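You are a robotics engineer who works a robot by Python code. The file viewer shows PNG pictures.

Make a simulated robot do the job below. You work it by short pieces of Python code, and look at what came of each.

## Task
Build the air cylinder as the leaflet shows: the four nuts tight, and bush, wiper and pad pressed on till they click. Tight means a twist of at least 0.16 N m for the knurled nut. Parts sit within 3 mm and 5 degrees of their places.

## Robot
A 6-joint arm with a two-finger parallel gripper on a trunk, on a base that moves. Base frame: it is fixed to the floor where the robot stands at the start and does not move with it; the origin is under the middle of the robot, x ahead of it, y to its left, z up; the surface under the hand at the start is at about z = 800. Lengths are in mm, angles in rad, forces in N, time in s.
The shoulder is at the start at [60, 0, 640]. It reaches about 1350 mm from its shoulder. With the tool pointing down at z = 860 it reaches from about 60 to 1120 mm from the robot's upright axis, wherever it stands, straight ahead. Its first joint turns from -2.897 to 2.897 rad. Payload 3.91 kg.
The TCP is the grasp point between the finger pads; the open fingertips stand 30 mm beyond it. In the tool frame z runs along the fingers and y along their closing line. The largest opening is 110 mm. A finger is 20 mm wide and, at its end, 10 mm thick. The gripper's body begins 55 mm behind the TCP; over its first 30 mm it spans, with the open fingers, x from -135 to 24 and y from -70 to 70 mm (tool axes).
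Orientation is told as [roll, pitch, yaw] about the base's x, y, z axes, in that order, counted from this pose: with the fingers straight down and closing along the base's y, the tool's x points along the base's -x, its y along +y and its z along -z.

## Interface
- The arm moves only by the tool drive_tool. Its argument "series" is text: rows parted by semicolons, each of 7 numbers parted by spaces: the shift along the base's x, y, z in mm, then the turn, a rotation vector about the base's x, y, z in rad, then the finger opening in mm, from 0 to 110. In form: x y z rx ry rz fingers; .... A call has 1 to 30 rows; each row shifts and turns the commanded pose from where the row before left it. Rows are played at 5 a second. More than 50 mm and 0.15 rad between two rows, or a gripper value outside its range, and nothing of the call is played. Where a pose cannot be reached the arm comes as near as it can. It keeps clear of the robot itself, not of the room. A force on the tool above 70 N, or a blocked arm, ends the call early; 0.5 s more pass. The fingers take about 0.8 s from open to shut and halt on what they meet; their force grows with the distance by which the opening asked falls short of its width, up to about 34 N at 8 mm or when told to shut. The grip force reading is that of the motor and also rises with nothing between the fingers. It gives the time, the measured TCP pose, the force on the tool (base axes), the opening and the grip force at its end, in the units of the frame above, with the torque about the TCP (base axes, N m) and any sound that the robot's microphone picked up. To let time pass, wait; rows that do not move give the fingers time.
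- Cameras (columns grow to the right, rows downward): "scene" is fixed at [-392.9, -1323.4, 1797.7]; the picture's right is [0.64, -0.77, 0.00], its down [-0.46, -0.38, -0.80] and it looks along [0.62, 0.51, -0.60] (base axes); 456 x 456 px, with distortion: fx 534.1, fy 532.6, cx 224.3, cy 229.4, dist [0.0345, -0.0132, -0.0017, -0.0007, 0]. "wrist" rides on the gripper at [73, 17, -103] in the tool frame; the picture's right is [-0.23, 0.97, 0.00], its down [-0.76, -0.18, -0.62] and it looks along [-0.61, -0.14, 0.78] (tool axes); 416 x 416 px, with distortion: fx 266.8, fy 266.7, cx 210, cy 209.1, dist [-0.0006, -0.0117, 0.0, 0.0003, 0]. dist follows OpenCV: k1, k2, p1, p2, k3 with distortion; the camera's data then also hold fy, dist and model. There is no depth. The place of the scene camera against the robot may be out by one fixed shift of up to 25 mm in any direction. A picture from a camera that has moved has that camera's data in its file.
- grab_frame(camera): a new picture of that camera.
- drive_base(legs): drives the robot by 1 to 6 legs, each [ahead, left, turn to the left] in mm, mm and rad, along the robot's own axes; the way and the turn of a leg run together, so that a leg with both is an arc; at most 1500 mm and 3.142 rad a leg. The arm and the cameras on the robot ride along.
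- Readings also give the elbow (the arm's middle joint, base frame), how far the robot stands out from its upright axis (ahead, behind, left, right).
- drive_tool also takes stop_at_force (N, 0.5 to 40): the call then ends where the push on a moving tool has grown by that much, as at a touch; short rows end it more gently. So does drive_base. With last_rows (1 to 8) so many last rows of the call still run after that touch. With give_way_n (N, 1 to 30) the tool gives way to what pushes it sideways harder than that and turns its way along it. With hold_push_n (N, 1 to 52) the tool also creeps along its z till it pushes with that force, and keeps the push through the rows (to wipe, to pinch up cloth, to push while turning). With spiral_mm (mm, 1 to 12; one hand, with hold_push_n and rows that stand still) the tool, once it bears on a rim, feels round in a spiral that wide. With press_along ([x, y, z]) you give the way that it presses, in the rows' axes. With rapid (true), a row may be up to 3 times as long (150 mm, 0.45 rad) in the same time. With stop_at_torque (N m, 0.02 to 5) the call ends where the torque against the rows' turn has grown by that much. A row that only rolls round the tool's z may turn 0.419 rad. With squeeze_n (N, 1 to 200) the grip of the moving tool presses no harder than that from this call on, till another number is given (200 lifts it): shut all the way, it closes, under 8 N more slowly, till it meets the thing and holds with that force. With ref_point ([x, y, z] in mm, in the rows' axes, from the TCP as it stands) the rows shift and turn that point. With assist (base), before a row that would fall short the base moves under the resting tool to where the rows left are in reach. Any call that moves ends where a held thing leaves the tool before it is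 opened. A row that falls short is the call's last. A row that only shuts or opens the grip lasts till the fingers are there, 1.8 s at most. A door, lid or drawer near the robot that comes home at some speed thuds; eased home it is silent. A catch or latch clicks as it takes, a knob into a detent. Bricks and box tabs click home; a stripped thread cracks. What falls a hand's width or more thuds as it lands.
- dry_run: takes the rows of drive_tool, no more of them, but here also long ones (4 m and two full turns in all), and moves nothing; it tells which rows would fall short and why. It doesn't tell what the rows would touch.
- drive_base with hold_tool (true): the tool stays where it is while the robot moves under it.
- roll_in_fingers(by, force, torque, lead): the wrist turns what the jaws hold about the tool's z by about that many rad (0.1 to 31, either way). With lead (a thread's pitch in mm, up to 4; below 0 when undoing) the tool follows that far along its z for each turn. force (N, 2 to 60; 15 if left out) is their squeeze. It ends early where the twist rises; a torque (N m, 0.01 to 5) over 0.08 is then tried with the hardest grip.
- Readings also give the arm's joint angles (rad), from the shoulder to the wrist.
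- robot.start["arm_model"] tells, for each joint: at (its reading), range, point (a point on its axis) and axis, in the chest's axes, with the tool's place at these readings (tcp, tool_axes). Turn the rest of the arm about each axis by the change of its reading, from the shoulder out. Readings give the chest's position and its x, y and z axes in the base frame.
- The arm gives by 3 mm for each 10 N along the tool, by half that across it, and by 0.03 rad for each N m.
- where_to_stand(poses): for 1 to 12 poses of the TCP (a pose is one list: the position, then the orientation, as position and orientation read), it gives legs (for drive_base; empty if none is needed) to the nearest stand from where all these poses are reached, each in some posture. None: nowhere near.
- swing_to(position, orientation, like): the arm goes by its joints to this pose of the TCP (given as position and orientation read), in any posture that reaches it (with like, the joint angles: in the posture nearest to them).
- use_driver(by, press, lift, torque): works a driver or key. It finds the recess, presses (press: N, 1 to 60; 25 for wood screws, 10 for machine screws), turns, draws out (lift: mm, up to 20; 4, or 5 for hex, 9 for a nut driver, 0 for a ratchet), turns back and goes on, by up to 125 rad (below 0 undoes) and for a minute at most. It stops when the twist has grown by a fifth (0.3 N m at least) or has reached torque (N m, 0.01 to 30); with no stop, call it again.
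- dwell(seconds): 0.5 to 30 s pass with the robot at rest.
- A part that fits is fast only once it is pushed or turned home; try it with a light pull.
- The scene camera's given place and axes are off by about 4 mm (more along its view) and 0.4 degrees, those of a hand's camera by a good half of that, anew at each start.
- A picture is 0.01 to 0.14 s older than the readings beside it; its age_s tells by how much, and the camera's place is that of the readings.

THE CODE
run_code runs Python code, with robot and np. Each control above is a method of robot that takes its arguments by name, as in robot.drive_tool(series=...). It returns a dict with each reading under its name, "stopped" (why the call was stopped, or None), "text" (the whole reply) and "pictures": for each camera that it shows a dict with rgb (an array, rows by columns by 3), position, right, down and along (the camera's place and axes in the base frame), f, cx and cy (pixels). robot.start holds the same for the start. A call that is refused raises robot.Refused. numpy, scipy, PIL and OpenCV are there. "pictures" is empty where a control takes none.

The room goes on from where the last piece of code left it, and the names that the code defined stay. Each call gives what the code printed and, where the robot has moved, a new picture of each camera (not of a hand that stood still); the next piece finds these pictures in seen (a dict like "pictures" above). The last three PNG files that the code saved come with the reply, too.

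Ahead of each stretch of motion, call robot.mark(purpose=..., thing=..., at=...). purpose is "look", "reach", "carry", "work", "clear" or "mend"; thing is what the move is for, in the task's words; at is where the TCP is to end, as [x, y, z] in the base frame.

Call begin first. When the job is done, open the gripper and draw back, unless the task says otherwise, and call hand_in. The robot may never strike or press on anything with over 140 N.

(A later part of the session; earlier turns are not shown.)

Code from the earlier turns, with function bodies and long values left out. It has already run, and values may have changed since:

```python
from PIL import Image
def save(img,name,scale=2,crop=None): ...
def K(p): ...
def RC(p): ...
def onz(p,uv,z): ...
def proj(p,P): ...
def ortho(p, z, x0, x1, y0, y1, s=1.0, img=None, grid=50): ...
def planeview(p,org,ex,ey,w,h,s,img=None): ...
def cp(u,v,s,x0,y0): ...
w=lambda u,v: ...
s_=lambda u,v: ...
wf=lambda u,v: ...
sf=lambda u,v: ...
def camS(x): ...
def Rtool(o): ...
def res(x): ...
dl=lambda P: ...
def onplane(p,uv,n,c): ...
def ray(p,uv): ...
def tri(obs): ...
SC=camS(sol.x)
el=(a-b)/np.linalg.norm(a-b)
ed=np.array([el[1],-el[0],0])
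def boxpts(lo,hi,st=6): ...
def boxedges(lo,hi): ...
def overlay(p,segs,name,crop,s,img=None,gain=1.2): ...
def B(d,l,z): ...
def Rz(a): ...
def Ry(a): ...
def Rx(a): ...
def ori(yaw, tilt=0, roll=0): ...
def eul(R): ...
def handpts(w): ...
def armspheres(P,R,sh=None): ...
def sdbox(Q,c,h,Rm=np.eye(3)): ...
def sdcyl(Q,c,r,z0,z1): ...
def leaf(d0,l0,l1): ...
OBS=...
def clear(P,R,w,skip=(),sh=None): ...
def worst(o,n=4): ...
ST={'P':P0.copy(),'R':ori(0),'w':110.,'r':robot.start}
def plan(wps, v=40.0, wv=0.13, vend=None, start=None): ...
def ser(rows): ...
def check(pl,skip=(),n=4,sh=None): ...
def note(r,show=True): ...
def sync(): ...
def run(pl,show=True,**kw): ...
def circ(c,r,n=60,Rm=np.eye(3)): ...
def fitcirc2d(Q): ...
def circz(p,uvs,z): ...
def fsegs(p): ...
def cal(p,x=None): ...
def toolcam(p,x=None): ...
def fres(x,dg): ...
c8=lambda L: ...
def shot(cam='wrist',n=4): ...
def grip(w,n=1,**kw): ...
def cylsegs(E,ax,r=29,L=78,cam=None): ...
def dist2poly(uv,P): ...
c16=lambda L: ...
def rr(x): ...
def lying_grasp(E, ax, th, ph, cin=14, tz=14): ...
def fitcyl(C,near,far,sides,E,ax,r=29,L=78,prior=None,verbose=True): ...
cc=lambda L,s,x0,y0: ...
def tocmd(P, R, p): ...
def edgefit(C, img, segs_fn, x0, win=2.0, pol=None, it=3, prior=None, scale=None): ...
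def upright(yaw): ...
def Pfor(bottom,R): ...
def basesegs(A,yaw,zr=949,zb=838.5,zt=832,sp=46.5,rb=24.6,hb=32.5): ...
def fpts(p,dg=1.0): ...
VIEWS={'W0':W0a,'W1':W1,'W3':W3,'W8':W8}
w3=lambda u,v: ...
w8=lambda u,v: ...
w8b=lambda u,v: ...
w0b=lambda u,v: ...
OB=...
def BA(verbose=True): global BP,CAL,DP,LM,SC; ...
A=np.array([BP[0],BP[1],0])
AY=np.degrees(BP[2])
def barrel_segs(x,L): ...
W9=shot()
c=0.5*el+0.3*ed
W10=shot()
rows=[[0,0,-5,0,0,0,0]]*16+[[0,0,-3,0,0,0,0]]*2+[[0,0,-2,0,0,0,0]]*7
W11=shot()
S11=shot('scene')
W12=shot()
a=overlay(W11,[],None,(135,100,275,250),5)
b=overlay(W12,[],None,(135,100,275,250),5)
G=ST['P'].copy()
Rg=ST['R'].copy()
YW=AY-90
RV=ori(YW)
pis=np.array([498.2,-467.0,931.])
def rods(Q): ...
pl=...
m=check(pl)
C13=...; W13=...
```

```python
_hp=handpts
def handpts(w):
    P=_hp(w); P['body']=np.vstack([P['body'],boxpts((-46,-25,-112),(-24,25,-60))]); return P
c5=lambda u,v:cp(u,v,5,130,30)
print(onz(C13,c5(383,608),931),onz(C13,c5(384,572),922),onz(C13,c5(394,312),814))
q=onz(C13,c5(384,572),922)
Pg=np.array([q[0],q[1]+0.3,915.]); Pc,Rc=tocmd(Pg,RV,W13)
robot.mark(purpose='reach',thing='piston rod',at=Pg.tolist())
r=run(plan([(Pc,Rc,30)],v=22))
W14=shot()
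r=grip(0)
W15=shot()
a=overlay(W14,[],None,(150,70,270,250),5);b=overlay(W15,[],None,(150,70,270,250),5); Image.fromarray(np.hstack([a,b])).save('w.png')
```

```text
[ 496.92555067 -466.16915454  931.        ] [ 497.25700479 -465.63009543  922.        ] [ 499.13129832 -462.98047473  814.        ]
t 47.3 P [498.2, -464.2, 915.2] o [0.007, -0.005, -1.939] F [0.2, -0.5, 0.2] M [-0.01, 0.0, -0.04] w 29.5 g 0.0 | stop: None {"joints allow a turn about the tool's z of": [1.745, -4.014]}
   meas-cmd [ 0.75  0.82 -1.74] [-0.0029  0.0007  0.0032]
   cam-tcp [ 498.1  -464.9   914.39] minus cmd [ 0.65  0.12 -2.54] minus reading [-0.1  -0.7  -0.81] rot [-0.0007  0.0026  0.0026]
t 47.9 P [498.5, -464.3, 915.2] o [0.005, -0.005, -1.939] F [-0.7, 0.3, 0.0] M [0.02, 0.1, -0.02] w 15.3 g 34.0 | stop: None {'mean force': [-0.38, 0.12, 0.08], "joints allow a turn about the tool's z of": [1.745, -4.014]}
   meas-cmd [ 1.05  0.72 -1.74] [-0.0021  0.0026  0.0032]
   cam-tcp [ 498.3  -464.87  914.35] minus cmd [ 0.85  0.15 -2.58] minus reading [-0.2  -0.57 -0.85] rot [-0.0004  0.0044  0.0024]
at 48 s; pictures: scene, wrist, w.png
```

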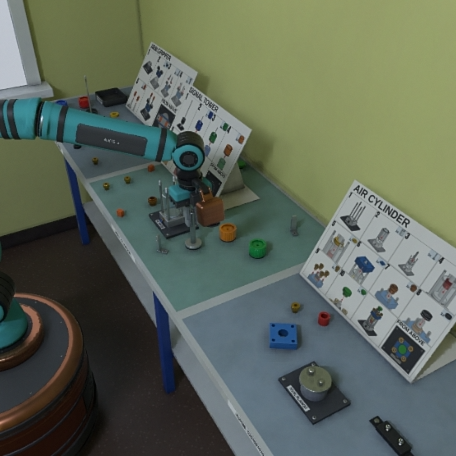

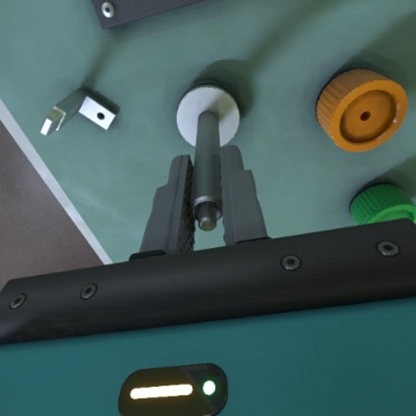

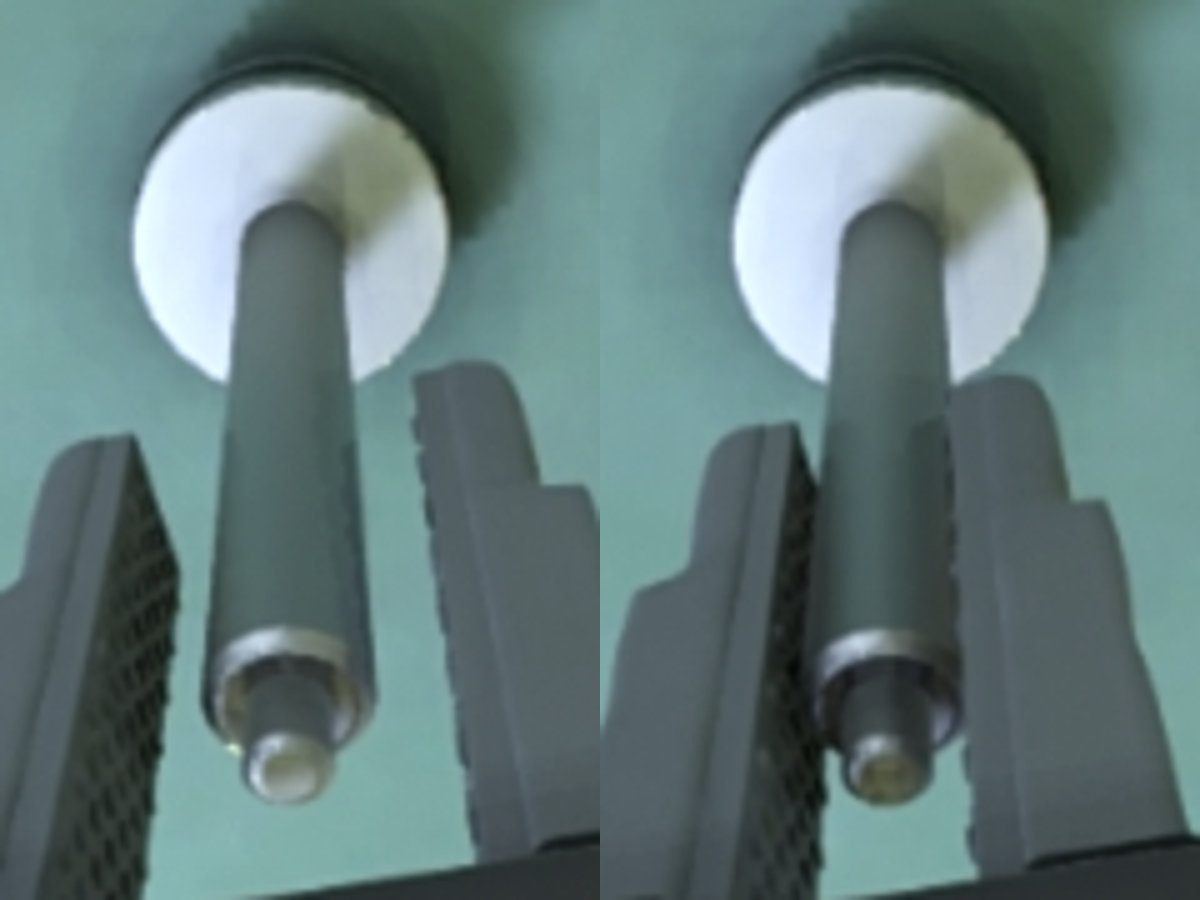

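```python
G=ST['P'].copy(); dz=955-800
offp=W15['tcp']-G
T15=toolcam(W15); 
dsk=[cp(u-600,v,5,150,70) for u,v in [(733,240),(745,175),(790,112),(880,83),(970,108),(1030,170),(1049,240),(1030,320),(975,372),(760,330),(810,377)]]
for z in (98,100,102): print(circz(T15,dsk,z))
tgt=np.array([A[0]-0.5,A[1]+0.0,G[2]+dz])
pl=plan([(G+[0,0,40],),(G+[10,25,135],),(np.r_[(G[:2]*.3+tgt[:2]*.7),G[2]+dz+12],),(tgt,)],v=[25,40,35,22])
print(np.round(pl['Q']-[A[0],A[1],G[2]-800],0))
robot.mark(purpose='carry',thing='piston rod',at=tgt.tolist())
r=run(pl)
W16=shot(); C16=cal(W16)
a=overlay(C16,basesegs(A,AY,BP[3],BP[4],BP[5],BP[6],24.5,BP[7])+[circ(A+[0,0,910],29)],None,(150,40,270,240),5);b=overlay(W16,[],None,(150,40,270,240),5); Image.fromarray(np.hstack([a,b])).save('w.png')
```

```text
(array([ 1.76, -0.32, 98.  ]), np.float64(48.57), 0.28)
(array([  1.05,  -0.5 , 100.  ]), np.float64(49.05), 0.28)
(array([  0.34,  -0.68, 102.  ]), np.float64(49.53), 0.28)
[[ -52. -131.  811.]
 [ -52. -131.  833.]
 [ -51. -128.  869.]
 [ -46. -117.  912.]
 [ -40. -101.  940.]
 [ -28.  -71.  959.]
 [ -16.  -40.  967.]
 [  -8.  -18.  965.]
 [  -2.   -5.  959.]
 [  -0.    0.  955.]]
t 50.3 P [549.9, -334.1, 1071.9] o [0.008, 0.001, -1.938] F [0.5, -0.2, -1.6] M [0.0, 0.0, 0.01] w 15.2 g 34.1 | stop: None {"joints allow a turn about the tool's z of": [1.571, -4.363]}
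   meas-cmd [ 0.97 -0.1  -0.04] [ 0.0024 -0.0024  0.0042]
   cam-tcp [ 548.67 -334.83 1069.9 ] minus cmd [-0.26 -0.84 -2.04] minus reading [-1.23 -0.73 -2.  ] rot [ 0.0035 -0.0006  0.0017]
at 50 s; pictures: scene, wrist, w.png
```

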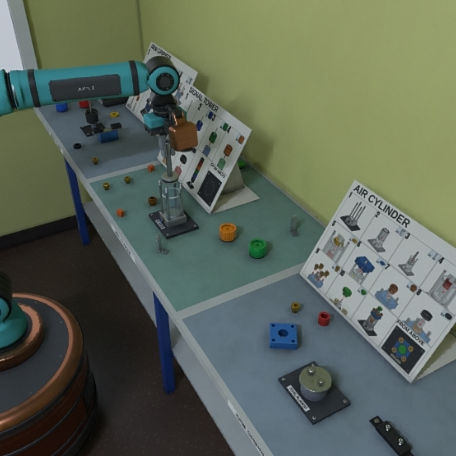

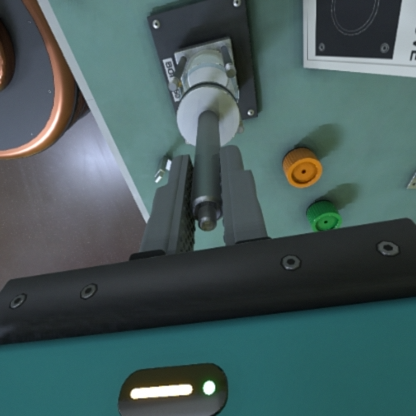

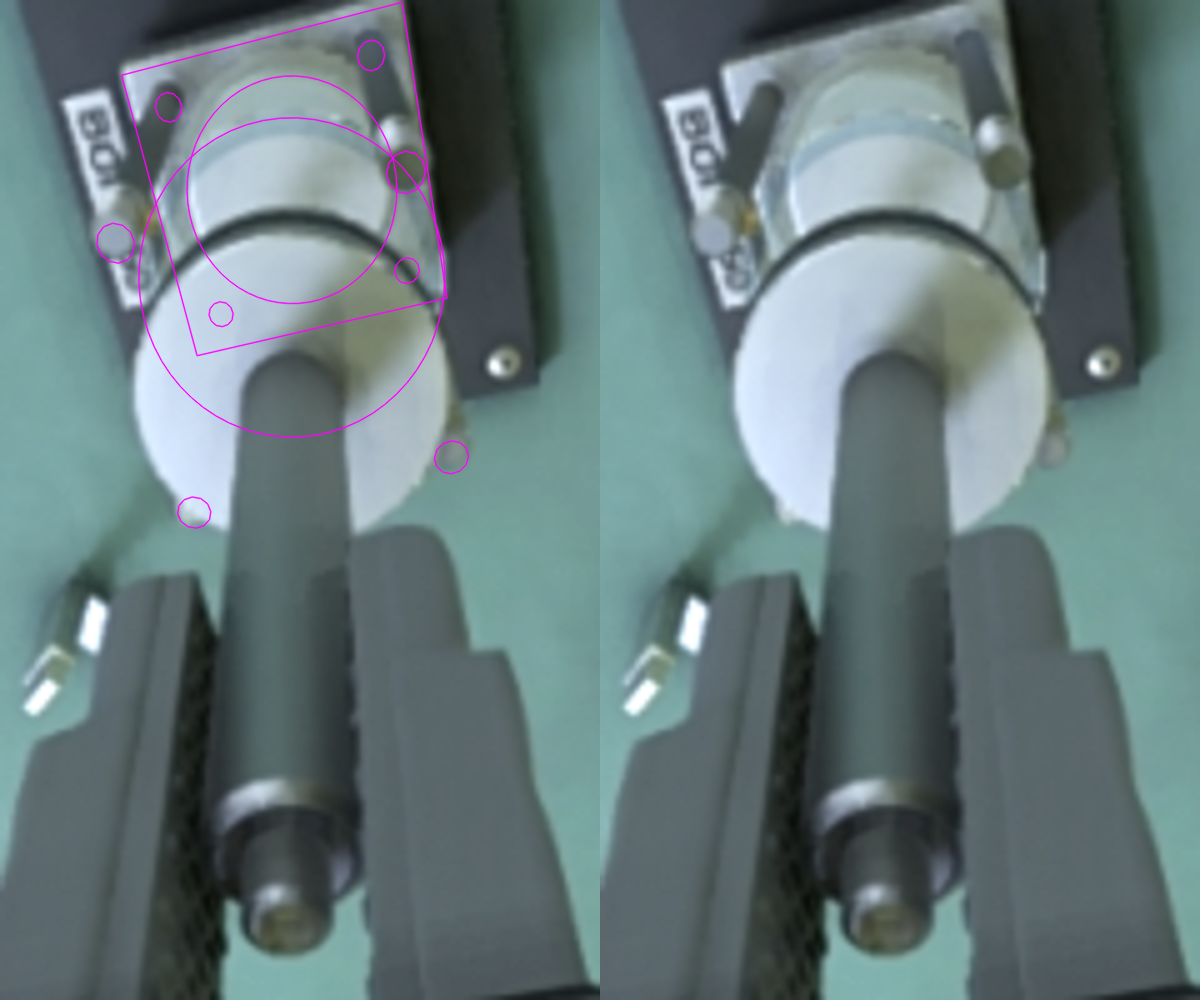

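```python
robot.mark(purpose='carry',thing='piston rod',at=[A[0],A[1],952.])
rows=[[.45,.3,-5,0,0,0,0]]*2+[[0,0,-5,0,0,0,0]]*6+[[0,0,-2.5,0,0,0,0]]*4+[[0,0,-5,0,0,0,0]]*2
r=run(rows,stop_at_force=5)
W17=shot(); C17=cal(W17)
a=overlay(C17,basesegs(A,AY,BP[3],BP[4],BP[5],BP[6],24.5,BP[7])+[circ(A+[0,0,910],29)],None,(145,50,275,240),5);b=overlay(W17,[],None,(145,50,275,240),5); Image.fromarray(np.hstack([a,b])).save('w.png')
```

```text
t 53.6 P [550.3, -333.5, 1010.5] o [0.006, 0.0, -1.941] F [0.8, 0.3, -2.4] M [0.01, 0.05, -0.05] w 15.2 g 33.6 | stop: None {"joints allow a turn about the tool's z of": [1.571, -4.363]}
   meas-cmd [ 0.47 -0.1  -1.44] [ 0.0022 -0.0002  0.0012]
   cam-tcp [ 549.53 -334.06 1010.51] minus cmd [-0.29 -0.66 -1.43] minus reading [-0.77 -0.56  0.01] rot [0.0026 0.0008 0.0002]
at 54 s; pictures: scene, wrist, w.png
```

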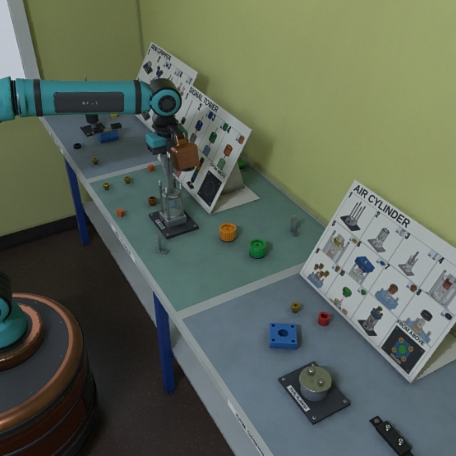

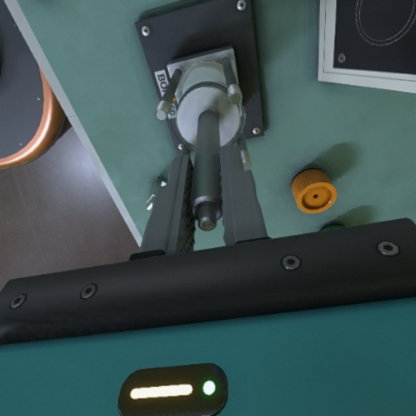

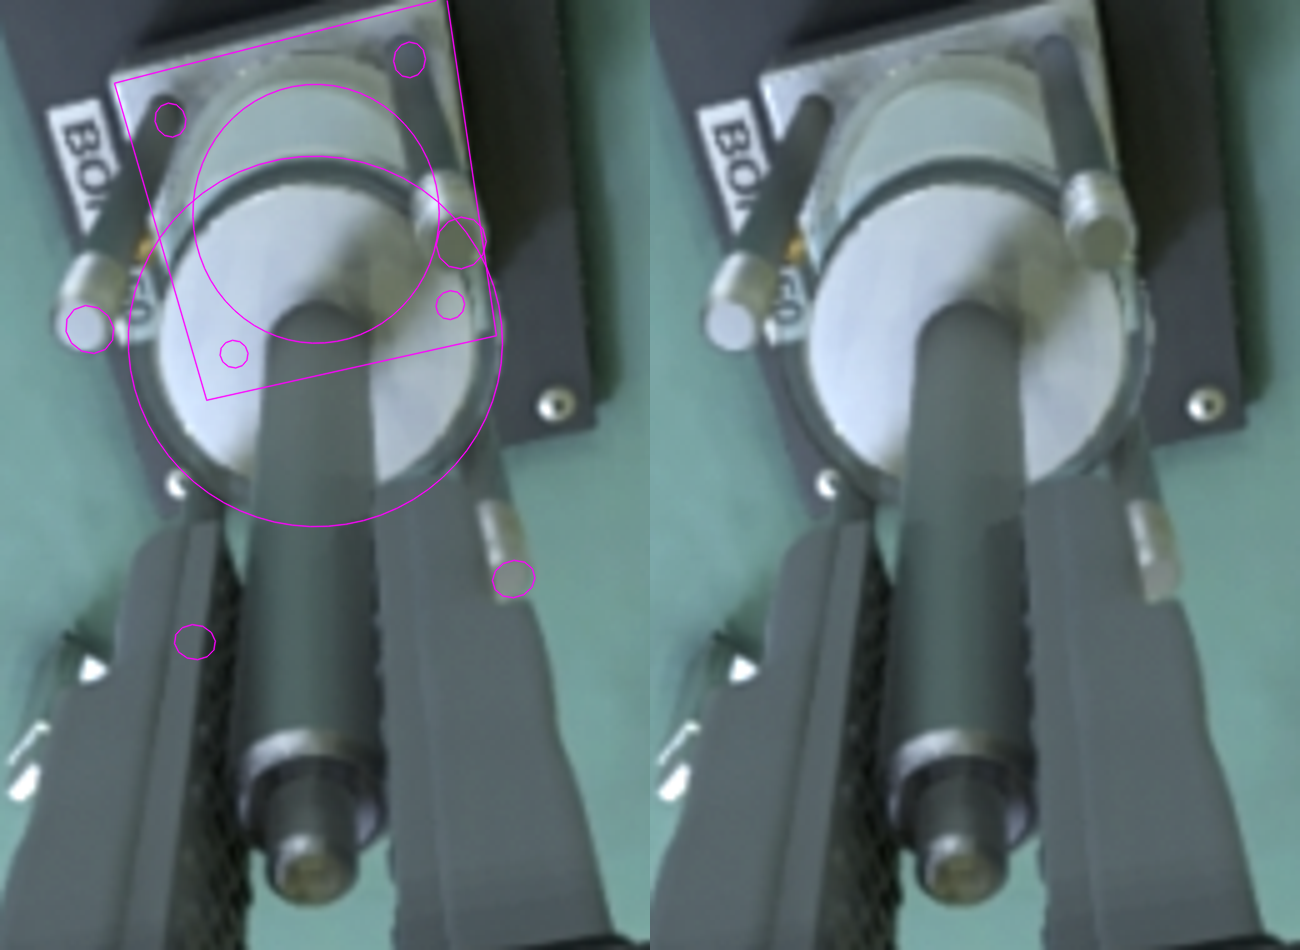

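```python
rows=[[0,0,-5,0,0,0,0]]*10+[[0,0,-2.5,0,0,0,0]]*7
r=run(rows,stop_at_force=6)
W18=shot(); C18=cal(W18)
a=overlay(C18,basesegs(A,AY,BP[3],BP[4],BP[5],BP[6],24.5,BP[7])+[circ(A+[0,0,910],29)],None,(130,55,290,255),4.5);b=overlay(W18,[],None,(130,55,290,255),4.5); Image.fromarray(np.hstack([a,b])).save('w.png')
```

```text
t 57.2 P [549.5, -333.9, 954.5] o [0.006, -0.002, -1.941] F [-0.6, 0.4, -1.5] M [0.0, 0.08, 0.0] w 15.2 g 33.6 | stop: stopped in row 16: the force on the tool changed by as much as was asked; the commanded pose now lies on the row's line, as far along as the tool got {"joints allow a turn about the tool's z of": [1.571, -4.363], 'stopped in row 16': "the force on the tool changed by as much as was asked; the commanded pose now lies on the row's line, as far along as the tool got"}
   meas-cmd [0. 0. 0.] [0. 0. 0.]
   cam-tcp [ 550.57 -333.46  953.4 ] minus cmd [ 1.07  0.44 -1.1 ] minus reading [ 1.07  0.44 -1.1 ] rot [ 0.0039 -0.      0.0007]
at 57 s; pictures: scene, wrist, w.png
```

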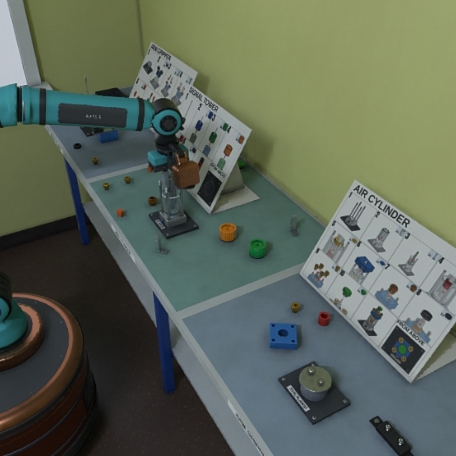

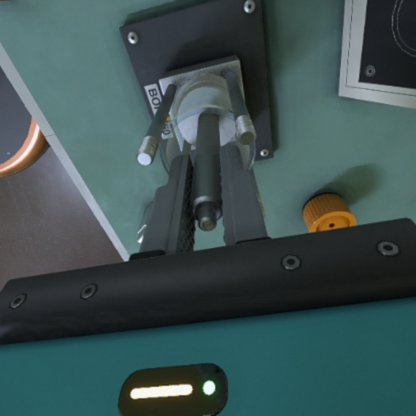

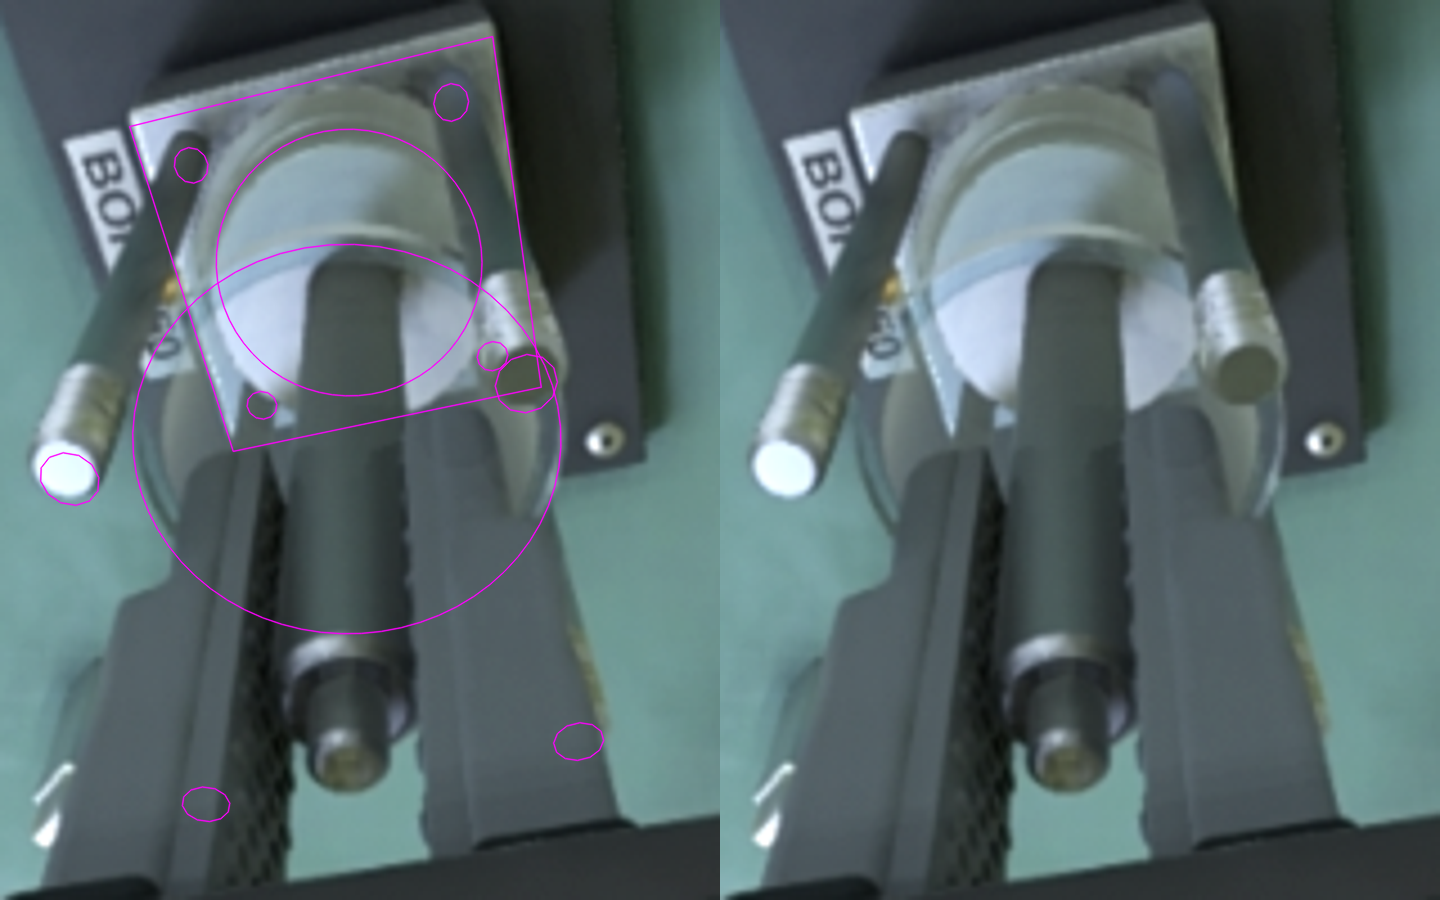

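```python
VIEWS.update(W9=W9,W11=W11,W13=W13,W15=W15,W16=W16,W17=W17,W18=W18)
w9=lambda u,v:cp(u,v,7.5,175,150); w11=lambda u,v:cp(u,v,5,110,80); w16=lambda u,v:cp(u,v,5,150,40); w17=lambda u,v:cp(u,v,5,145,50); w18=lambda u,v:cp(u,v,4.5,130,55)
OB+=[('W9','rodBL',w9(100,187),.5),('W9','rodBR',w9(540,100),.5),('W9','rodFR',w9(618,545),.4),('W9','rodFL',w9(158,625),.4),('W9','blkFL',w9(271,728),.5),('W9','blkFR',w9(673,665),.5),('W9','scrBL',w9(62,320),.5),
('W11','rodFR',w11(762,532),.3),('W11','rodFL',w11(42,662),.4),('W11','blkFL',w11(386,833),.5),('W11','blkFR',w11(810,772),.5),('W11','scrBR',w11(893,282),.4),
('W16','rodFL',w16(113,235),.4),('W16','rodBL',w16(403,167),.4),('W16','rodBR',w16(450,447),.4),('W16','scrBR',w16(507,362),.4),('W16','blkFL',w16(121,66),.5),
('W17','rodFL',w17(82,327),.3),('W17','rodBL',w17(454,240),.3),('W17','rodBR',w17(510,580),.5),('W17','scrBR',w17(559,405),.4),('W17','blkFL',w17(109,77),.5),
('W18','rodFL',w18(63,471),.3),('W18','rodBL',w18(527,374),.3),('W18','scrBR',w18(607,440),.4),('W18','blkFL',w18(129,113),.5),('W18','blkBL',w18(494,24),.5),
('W13','pistontop',c5(383,608),.4),('W13','disc',c5(394,312),.5)]
def blob(p,uv,r=3,dark=True):
    g=p['rgb'].astype(float).sum(2); u,v=np.round(uv).astype(int)
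    for k in range(2):
        w_=g[v-r:v+r+1,u-r:u+r+1]; m=(np.median(w_)*0.5+w_.max()*.5-w_) if dark else (w_-np.median(w_)); m=np.clip(m-0.35*m.max(),0,None)
        yy,xx=np.mgrid[v-r:v+r+1,u-r:u+r+1]; c=np.array([(m*xx).sum(),(m*yy).sum()])/m.sum(); u,v=np.round(c).astype(int)
    return c
for v,k in [('W9','orange'),('W13','orange'),('W13','green'),('W13','br1'),('W15','orange'),('W15','br1'),('W16','orange'),('W16','green'),('W17','orange')]:
    u0=proj(cal(VIEWS[v]),LM[k])[0]; u=blob(VIEWS[v],u0,4); print(v,k,(u-u0).round(1)); OB.append((v,k,u,.3))
BA()
A=np.array([BP[0],BP[1],0]); AY=np.degrees(BP[2])
overlay(DP['W18'],[circ(A+[0,0,BP[5]],29),{'c':(255,255,0),'p':circ(A+[0,0,839],29)},circ(A+[0,0,909],29)],'w.png',(150,55,270,135),9)
print()
for k,uv,z in [('yellow',cp(627,412,7,25,55),808),('wiper',cp(367,632,7,25,55),810),('nutC',cp(491,728,7,25,55),819),('pad',cp(428,465,20,220,140),818),('nutD',cp(63,812,6,285,170),819),('red',cp(236,872,6,285,170),822),('cap',sf(708,832),822)]:
    LM[k]=onz(SC,uv,z); print(k,LM[k].round(0),dl(LM[k]).round(0))
PARTS={k:LM[k].copy() for k in ['yellow','wiper','nutC','pad','nutD','red','cap','nutA','nutB','bush']}
S=shot('scene',8); save(np.clip(S['rgb']*1.3,0,255).astype(np.uint8),'s.png',11,(260,290,345,360))
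```

```text
W9 orange [-2.3  0.3]
W13 orange [-0.4 -1.2]
W13 green [-1.4 -1.5]
W13 br1 [-1.3 -0.9]
W15 orange [-0.2 -2.6]
W15 br1 [-1.8 -2.1]
W16 orange [-0.1 -1.3]
W16 green [-1.  -1.9]
W17 orange [-0.9 -0.6]
cost 51.632849036431935 CAL [ 0.2823 -0.2017 -1.0525  0.002  -0.0054  0.0054  0.9504] 
S [-2.9572 -2.0551 -5.5261  0.0049  0.0045 -0.0059] 
base [ 549.74 -332.81   -0.37  949.46  836.37  831.98   46.59   31.82] -21.36 sd [0.36 0.38 0.   0.8  2.55 1.24 0.22 0.17]
[[ 0.7984 -0.202   0.1867  0.0004  0.0002  0.0005]
 [ 0.1333 -0.0348 -0.0118 -0.     -0.0001 -0.    ]
 [ 0.1699  1.6458 -0.0404  0.001  -0.0001 -0.0006]
 [-1.0238  1.7796  0.207   0.0004 -0.0004 -0.0029]
 [-0.2967 -0.9505  0.0754 -0.0008  0.0007 -0.0004]
 [-0.6533 -0.1567 -1.0499  0.0002 -0.0003  0.    ]
 [ 0.4689  0.3033 -0.3673 -0.0001  0.0004 -0.0003]
 [-0.0007 -0.3722  0.0285 -0.0002 -0.      0.    ]
 [-0.1302  0.0467  0.5964 -0.0004  0.0006  0.    ]
 [ 0.5188  0.0878 -0.0811  0.0001 -0.0012  0.0008]
 [-0.4833 -0.4048 -0.0874 -0.0005  0.001   0.0003]]
br1 [ 426.9 -417.   804. ]; br2 [ 739.2 -664.6  802.6]; bush [ 581.5 -209.5  823.4]; disc [ 498.3 -464.6  814.1]; green [ 589.  -632.9  833.7]; leafBR [ 653.4 -396.1  802.4]; nutA [546.7 -19.9 819.4]; nutB [619.9 -46.1 820.4]; orange [ 594.7 -517.6  833.5]; pistontop [ 498.3 -464.9  933.1]; scrBL [ 615.4 -292.3  807.9]; scrBR [ 570.7 -406.8  809.1]; scrFL [ 529.5 -259.1  808.5]; scrFR [ 484.7 -372.8  809.8]; 
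bad ('W8', 'pistontop') [0.4 2.1]

bad ('W11', 'blkFR') [ 0.3 -2.4]

bad ('W13', 'disc') [-0.4  4.8]

yellow [958. 406. 808.] [739. 733. 808.]
wiper [674. 298. 810.] [516. 527. 810.]
nutC [638. 147. 819.] [538. 373. 819.]
pad [ 952. -291.  818.] [992.  84. 818.]
nutD [ 466. -844.  819.] [ 746. -610.  819.]
red [ 479. -920.  822.] [ 786. -676.  822.]
cap [ 367. -873.  822.] [ 665. -675.  822.]
at 57 s; pictures: w.png, s.png
```

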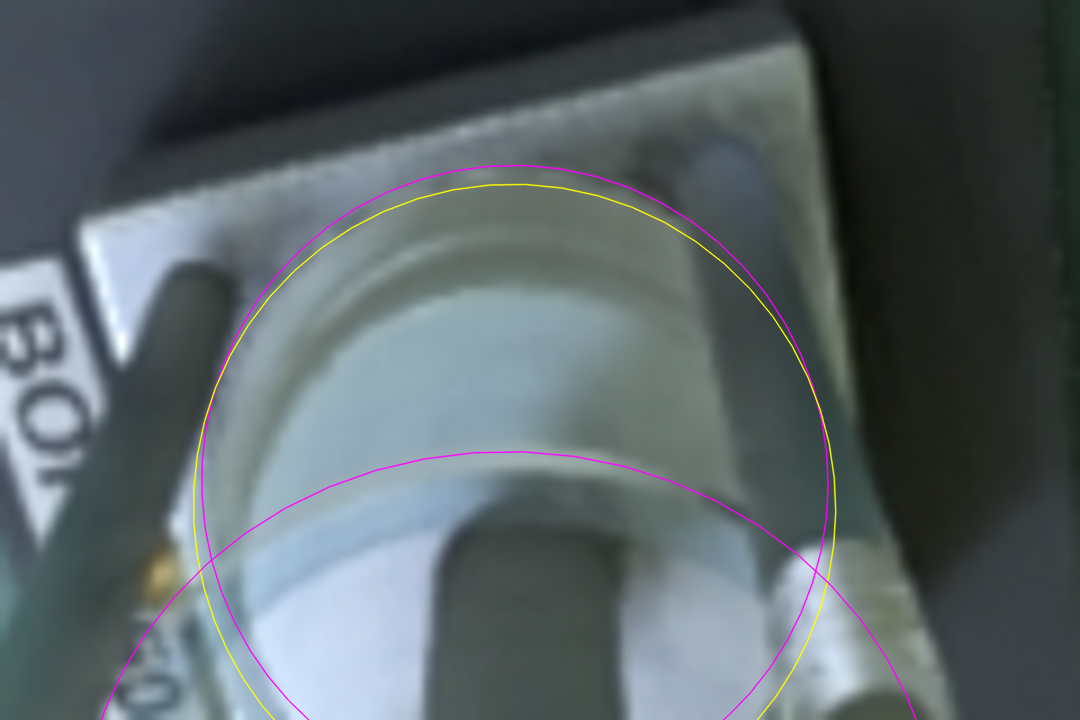

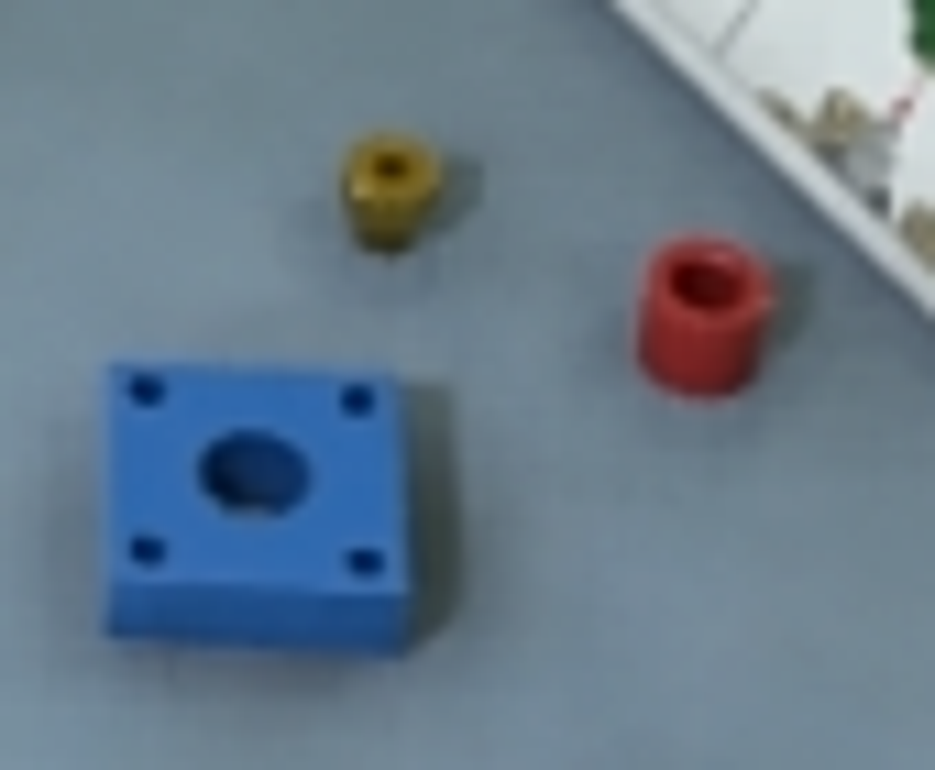

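```python
YW=AY-90; RV=ori(YW)
del OBS['piston']
OBS['assy']=lambda Q:np.min([rods(Q),sdcyl(Q,A,29,800,911),sdcyl(Q,A,8,800,972)],0)
OBS['tower_fix']=lambda Q:sdcyl(Q,onz(SC,sf(790,945),850),45,800,875)
G=ST['P'].copy(); red=PARTS['red']
robot.mark(purpose='clear',thing='piston rod',at=(G+[0,0,60]).tolist())
r=grip(30)
pl=plan([(G+[0,0,55],RV,30),(G+[-5,-60,75],RV,34),(np.array([490,-800,960.]),RV,44),(np.r_[red[:2],888],RV,46)],v=[25,35,46,35])
if check(pl)>5:
    robot.mark(purpose='reach',thing='red sleeve',at=pl['Q'][-1].tolist())
    r=run(pl); W19=shot(); C19=cal(W19); overlay(C19,[circ(red,13)],'w.png',(160,70,260,190),8)
```

```text
t 57.7 P [549.9, -334.1, 954.1] o [0.004, 0.0, -1.941] F [0.4, 0.2, -0.6] M [-0.02, 0.0, -0.01] w 30.3 g 0.0 | stop: None {'mean force': [0.05, 0.03, -0.67], "joints allow a turn about the tool's z of": [1.571, -4.363]}
   meas-cmd [ 0.4 -0.2 -0.4] [ 0.0026  0.0011 -0.    ]
20 rows; clear [('assy/fing', 6.7), ('leafAC/fing', 47.5), ('assy/body', 52.0), ('table/fing', 58.0)]
t 62.6 P [478.9, -919.7, 886.6] o [0.001, 0.003, -1.941] F [0.7, 0.5, -0.3] M [0.02, -0.01, -0.02] w 45.5 g 0.0 | stop: None {"joints allow a turn about the tool's z of": [2.094, -3.665]}
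   meas-cmd [ 0.24  0.39 -1.4 ] [ 0.0024 -0.002   0.0027]
   cam-tcp [ 479.47 -919.12  886.39] minus cmd [ 0.81  0.97 -1.61] minus reading [ 0.57  0.58 -0.21] rot [ 0.0042 -0.0011  0.0033]
at 63 s; pictures: scene, wrist, w.png
```

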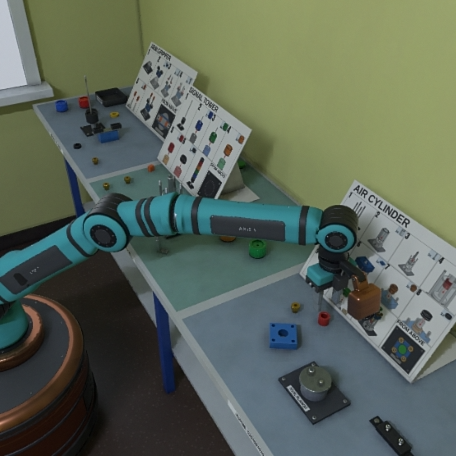

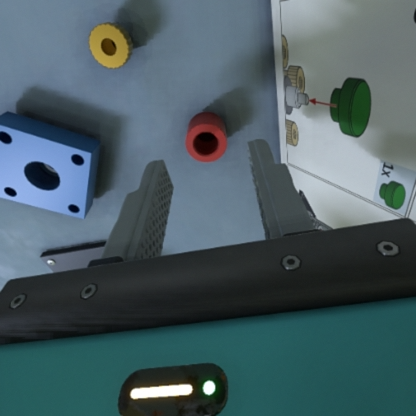

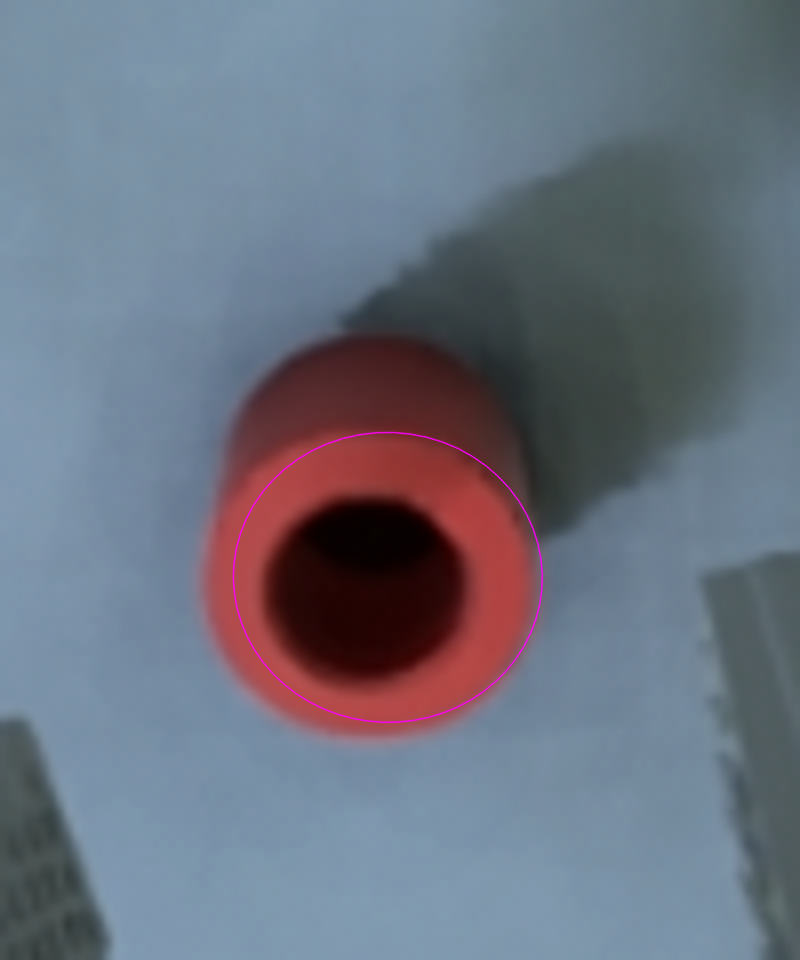

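```python
def arc(c,r,a0,a1,n=24):
    a=np.radians(np.linspace(a0,a1,n)); return np.array(c,float)+np.stack([r*np.cos(a),r*np.sin(a),0*a],1)
def fitring(C,c,h,Ro,Ri,z0=800,Rb=None,win=3,show=None,fix=None,s=8):
    def segs(x):
        v=np.array(C['position'])[:2]-x[:2]; a=np.degrees(np.arctan2(v[1],v[0]))
        o=[circ([x[0],x[1],z0+x[2]],x[3],36),arc([x[0],x[1],z0],x[3] if Rb is None else Rb,a-60,a+60,14)]
        if Ri: o.append(circ([x[0],x[1],z0+x[2]],x[4],24))
        return o
    x0=np.array([c[0],c[1],h,Ro,Ri or 1.]); sg=np.array([50,50,5,3,3.]) if fix is None else np.array(fix)
    x,n,e=edgefit(C,C['rgb'],segs,x0,win=win,it=2,prior=lambda x:(x-x0)/sg)
    x,n,e=edgefit(C,C['rgb'],segs,x,win=1.5,it=2,prior=lambda x:(x-x0)/sg)
    print('ring',x.round(2),n,round(e,2))
    if show:
        u=proj(C,[x[0],x[1],z0+x[2]/2])[0].astype(int); overlay(C,segs(x),show,(u[0]-45,u[1]-45,u[0]+45,u[1]+45),s)
    return x
q=onz(C19,cp(365,588,8,160,70),824)
xr=fitring(C19,q,24,13.5,8.3,show='w.png')
overlay(W19,[],'w2.png',(0,10,150,230),5);
```

```text
ring [ 477.16 -919.3    23.25   13.73    8.37] 75 0.13
at 63 s; pictures: w.png, w2.png
```

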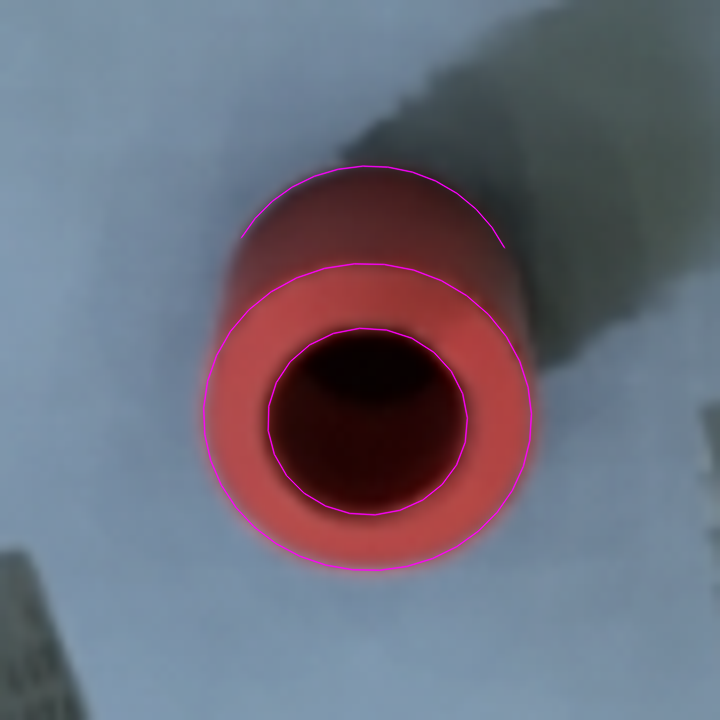

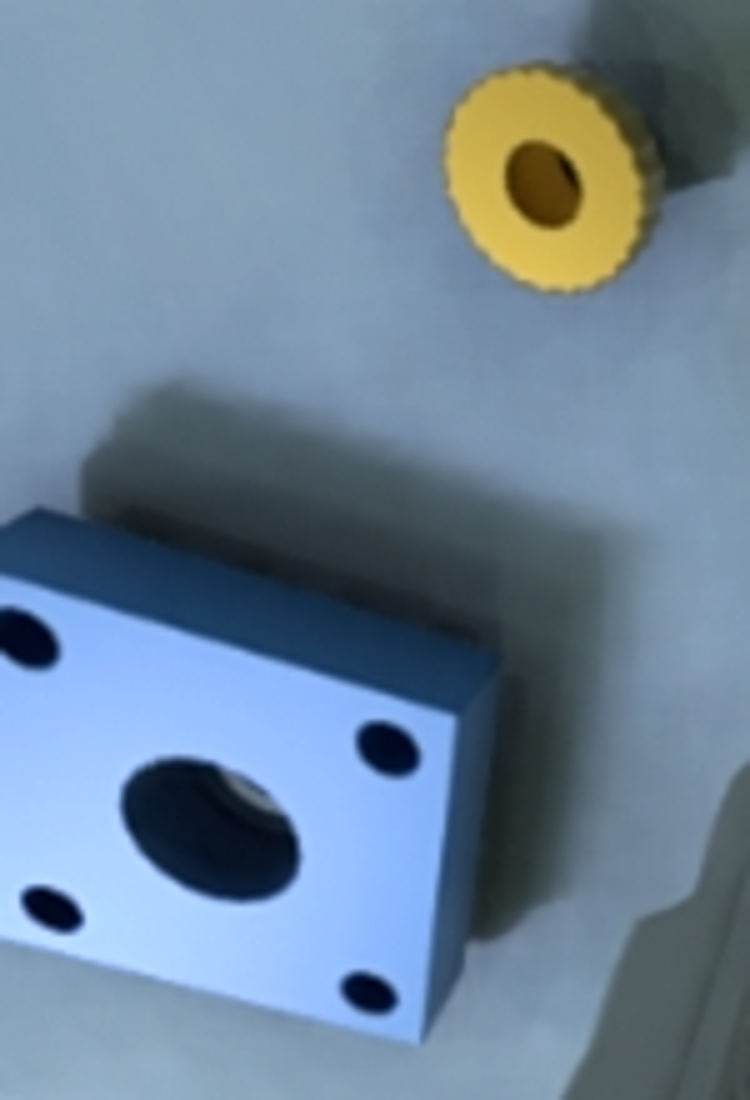

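```python
c19=lambda u,v:cp(u,v,5,0,10)
for z in (818,822,826):
    H=np.array([onz(C19,c19(*q),z) for q in [(26,638),(388,748),(369,992),(52,908)]]); print(z,H.mean(0).round(1),np.linalg.norm(H-np.roll(H,1,0),axis=1).round(2),np.degrees(np.arctan2(*(H[1]-H[0]+H[2]-H[3])[[1,0]])).round(2))
print('nutD',tri([(C19,c19(543,184)),(SC,cp(391,166,11,260,290))]),'cap',tri([(C19,c19(211,828)),(SC,cp(253,472,11,260,290))]))
Pg=np.array([xr[0],xr[1],841.5]); Pc,Rc=tocmd(Pg,RV,W19)
robot.mark(purpose='reach',thing='red sleeve',at=Pg.tolist())
r=run(plan([(Pc,Rc,40)],v=18))
r=grip(0)
W20=shot(); T20=toolcam(W20)
overlay(W20,[],'w.png',(150,110,270,220),7);
```

```text
818 [ 358.8 -873.9  818. ] [48.01 47.82 47.89 48.01] -54.51
822 [ 362.6 -873.5  822. ] [46.9  46.71 46.78 46.9 ] -54.51
826 [ 366.3 -873.1  826. ] [45.79 45.6  45.67 45.79] -54.51
nutD (array([ 464.69690329, -843.78811976,  820.83684493]), [array([1.02567458, 0.69619714]), array([-0.21600521, -0.08562379])]) cap (array([ 364.73583272, -873.41125097,  823.63586777]), [array([0.90216613, 0.34342401]), array([-0.23356191, -0.10036652])])
t 64.2 P [477.6, -919.5, 842.6] o [0.0, -0.004, -1.947] F [0.2, -0.1, 1.0] M [-0.02, -0.03, -0.02] w 40.6 g 0.0 | stop: None {"joints allow a turn about the tool's z of": [2.094, -3.665]}
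   meas-cmd [ 1.25  0.76 -0.51] [ 0.0005  0.0003 -0.0001]
t 64.8 P [477.9, -919.8, 842.9] o [-0.001, -0.002, -1.947] F [-0.4, 0.3, 0.0] M [0.04, 0.0, 0.01] w 26.8 g 33.9 | stop: None {'mean force': [0.08, -0.06, 0.02], "joints allow a turn about the tool's z of": [2.094, -3.665]}
   meas-cmd [ 1.55  0.46 -0.21] [ 0.0027  0.0005 -0.0001]
   cam-tcp [ 477.71 -921.    843.32] minus cmd [ 1.36 -0.73  0.21] minus reading [-0.19 -1.2   0.42] rot [ 0.0036  0.0007 -0.0007]
at 65 s; pictures: scene, wrist, w.png
```

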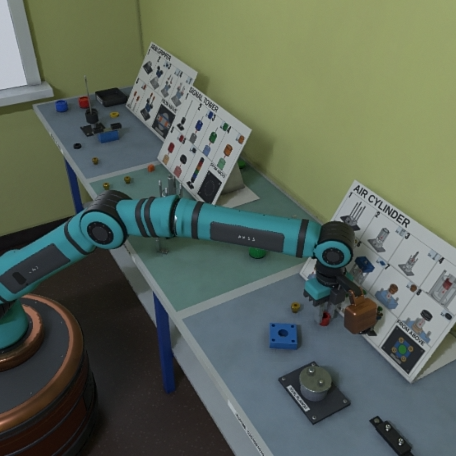

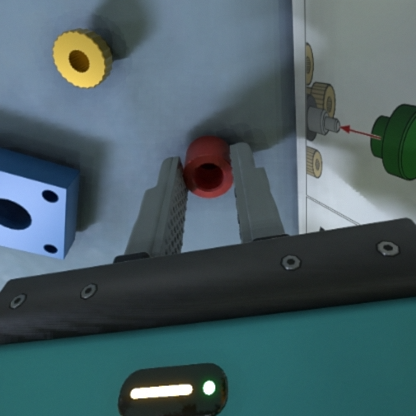

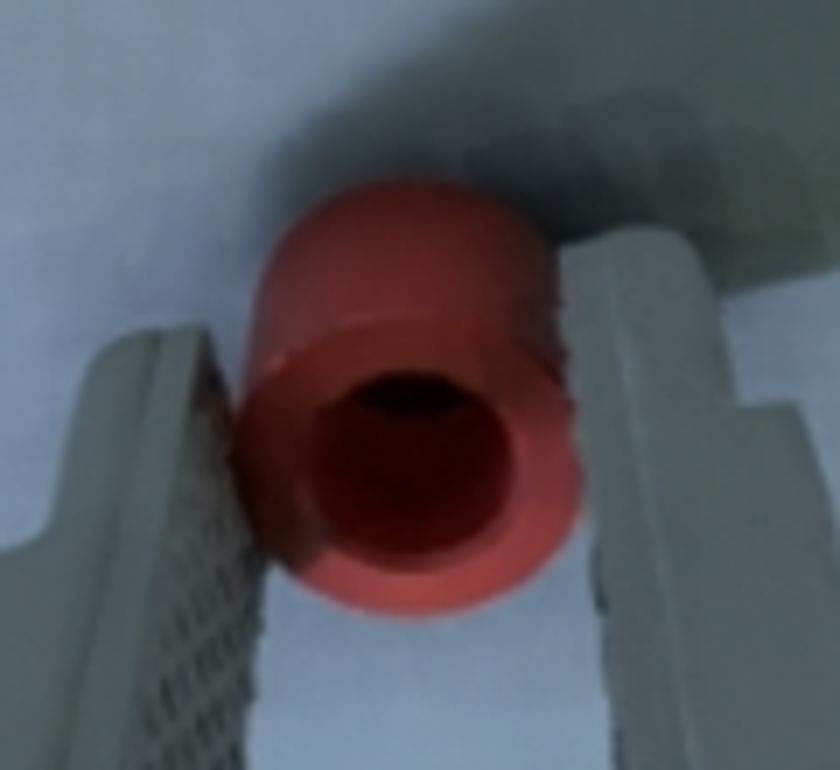

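```python
def fitheld(p,h,Ro,Ri,zt,c=(0,0),Rb=None,show=None,win=3,sides=(-50,50)):
    # ring held in the fingers, tool frame; zt: tool z of its top face
    T=toolcam(p)
    def segs(x):
        a=13.; o=[arc([x[0],x[1],x[2]],Ro,-45,45,12),arc([x[0],x[1],x[2]],Ro,130,230,14),arc([x[0],x[1],x[2]+h],Rb or Ro,a+sides[0],a+sides[1],14)]
        if Ri: o.append(circ([x[0],x[1],x[2]],Ri,24))
        return o
    x0=np.array([c[0],c[1],zt]); x,n,e=edgefit(T,p['rgb'],segs,x0,win=win,it=3,prior=lambda x:(x-x0)/np.array([5,1,1.]))
    print('held',x.round(2),n,round(e,2))
    if show: overlay(T,segs(x),show,(155,115,265,225),7)
    return x
hr=fitheld(W20,23.3,13.73,8.37,19.5,show='w2.png')
G=ST['P'].copy(); tgt=np.r_[A[:2],1030.]
pl=plan([(G+[0,3,30],),(np.array([490,-790,965.]),),(np.array([540,-420,1040.]),),(tgt,)],v=[20,40,46,32])
pl2=dict(pl);pl2['W']=pl['W']*0+27
if check(pl2)>10:
    robot.mark(purpose='carry',thing='red sleeve',at=tgt.tolist())
    r=run(pl); W21=shot(); C21=cal(W21)
    a=overlay(C21,basesegs(A,AY,BP[3],BP[4],BP[5],BP[6],24.5,BP[7])+[circ(A+[0,0,910],29),circ(A+[0,0,853],8),circ(A+[0,0,962],8)],None,(145,40,275,210),5.5);b=overlay(W21,[],None,(145,40,275,210),5.5); Image.fromarray(np.hstack([a,b])).save('w.png')
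```

```text
held [-0.51 -0.09 19.03] 58 0.21
19 rows; clear [('table/fing', 22.1), ('assy/fing', 28.5), ('leafAC/fing', 39.9), ('leafAC/body', 52.3)]
t 69.1 P [552.0, -332.5, 1030.7] o [-0.001, -0.002, -1.947] F [1.0, -0.3, -0.2] M [0.01, -0.02, -0.03] w 26.8 g 33.9 | stop: None {"joints allow a turn about the tool's z of": [1.571, -4.363]}
   meas-cmd [2.26 0.31 0.7 ] [ 0.0027  0.0005 -0.0001]
   cam-tcp [ 550.92 -332.33 1029.65] minus cmd [ 1.18  0.48 -0.35] minus reading [-1.08  0.17 -1.05] rot [ 0.0048  0.0008 -0.0019]
at 69 s; pictures: scene, wrist, w2.png, w.png
```

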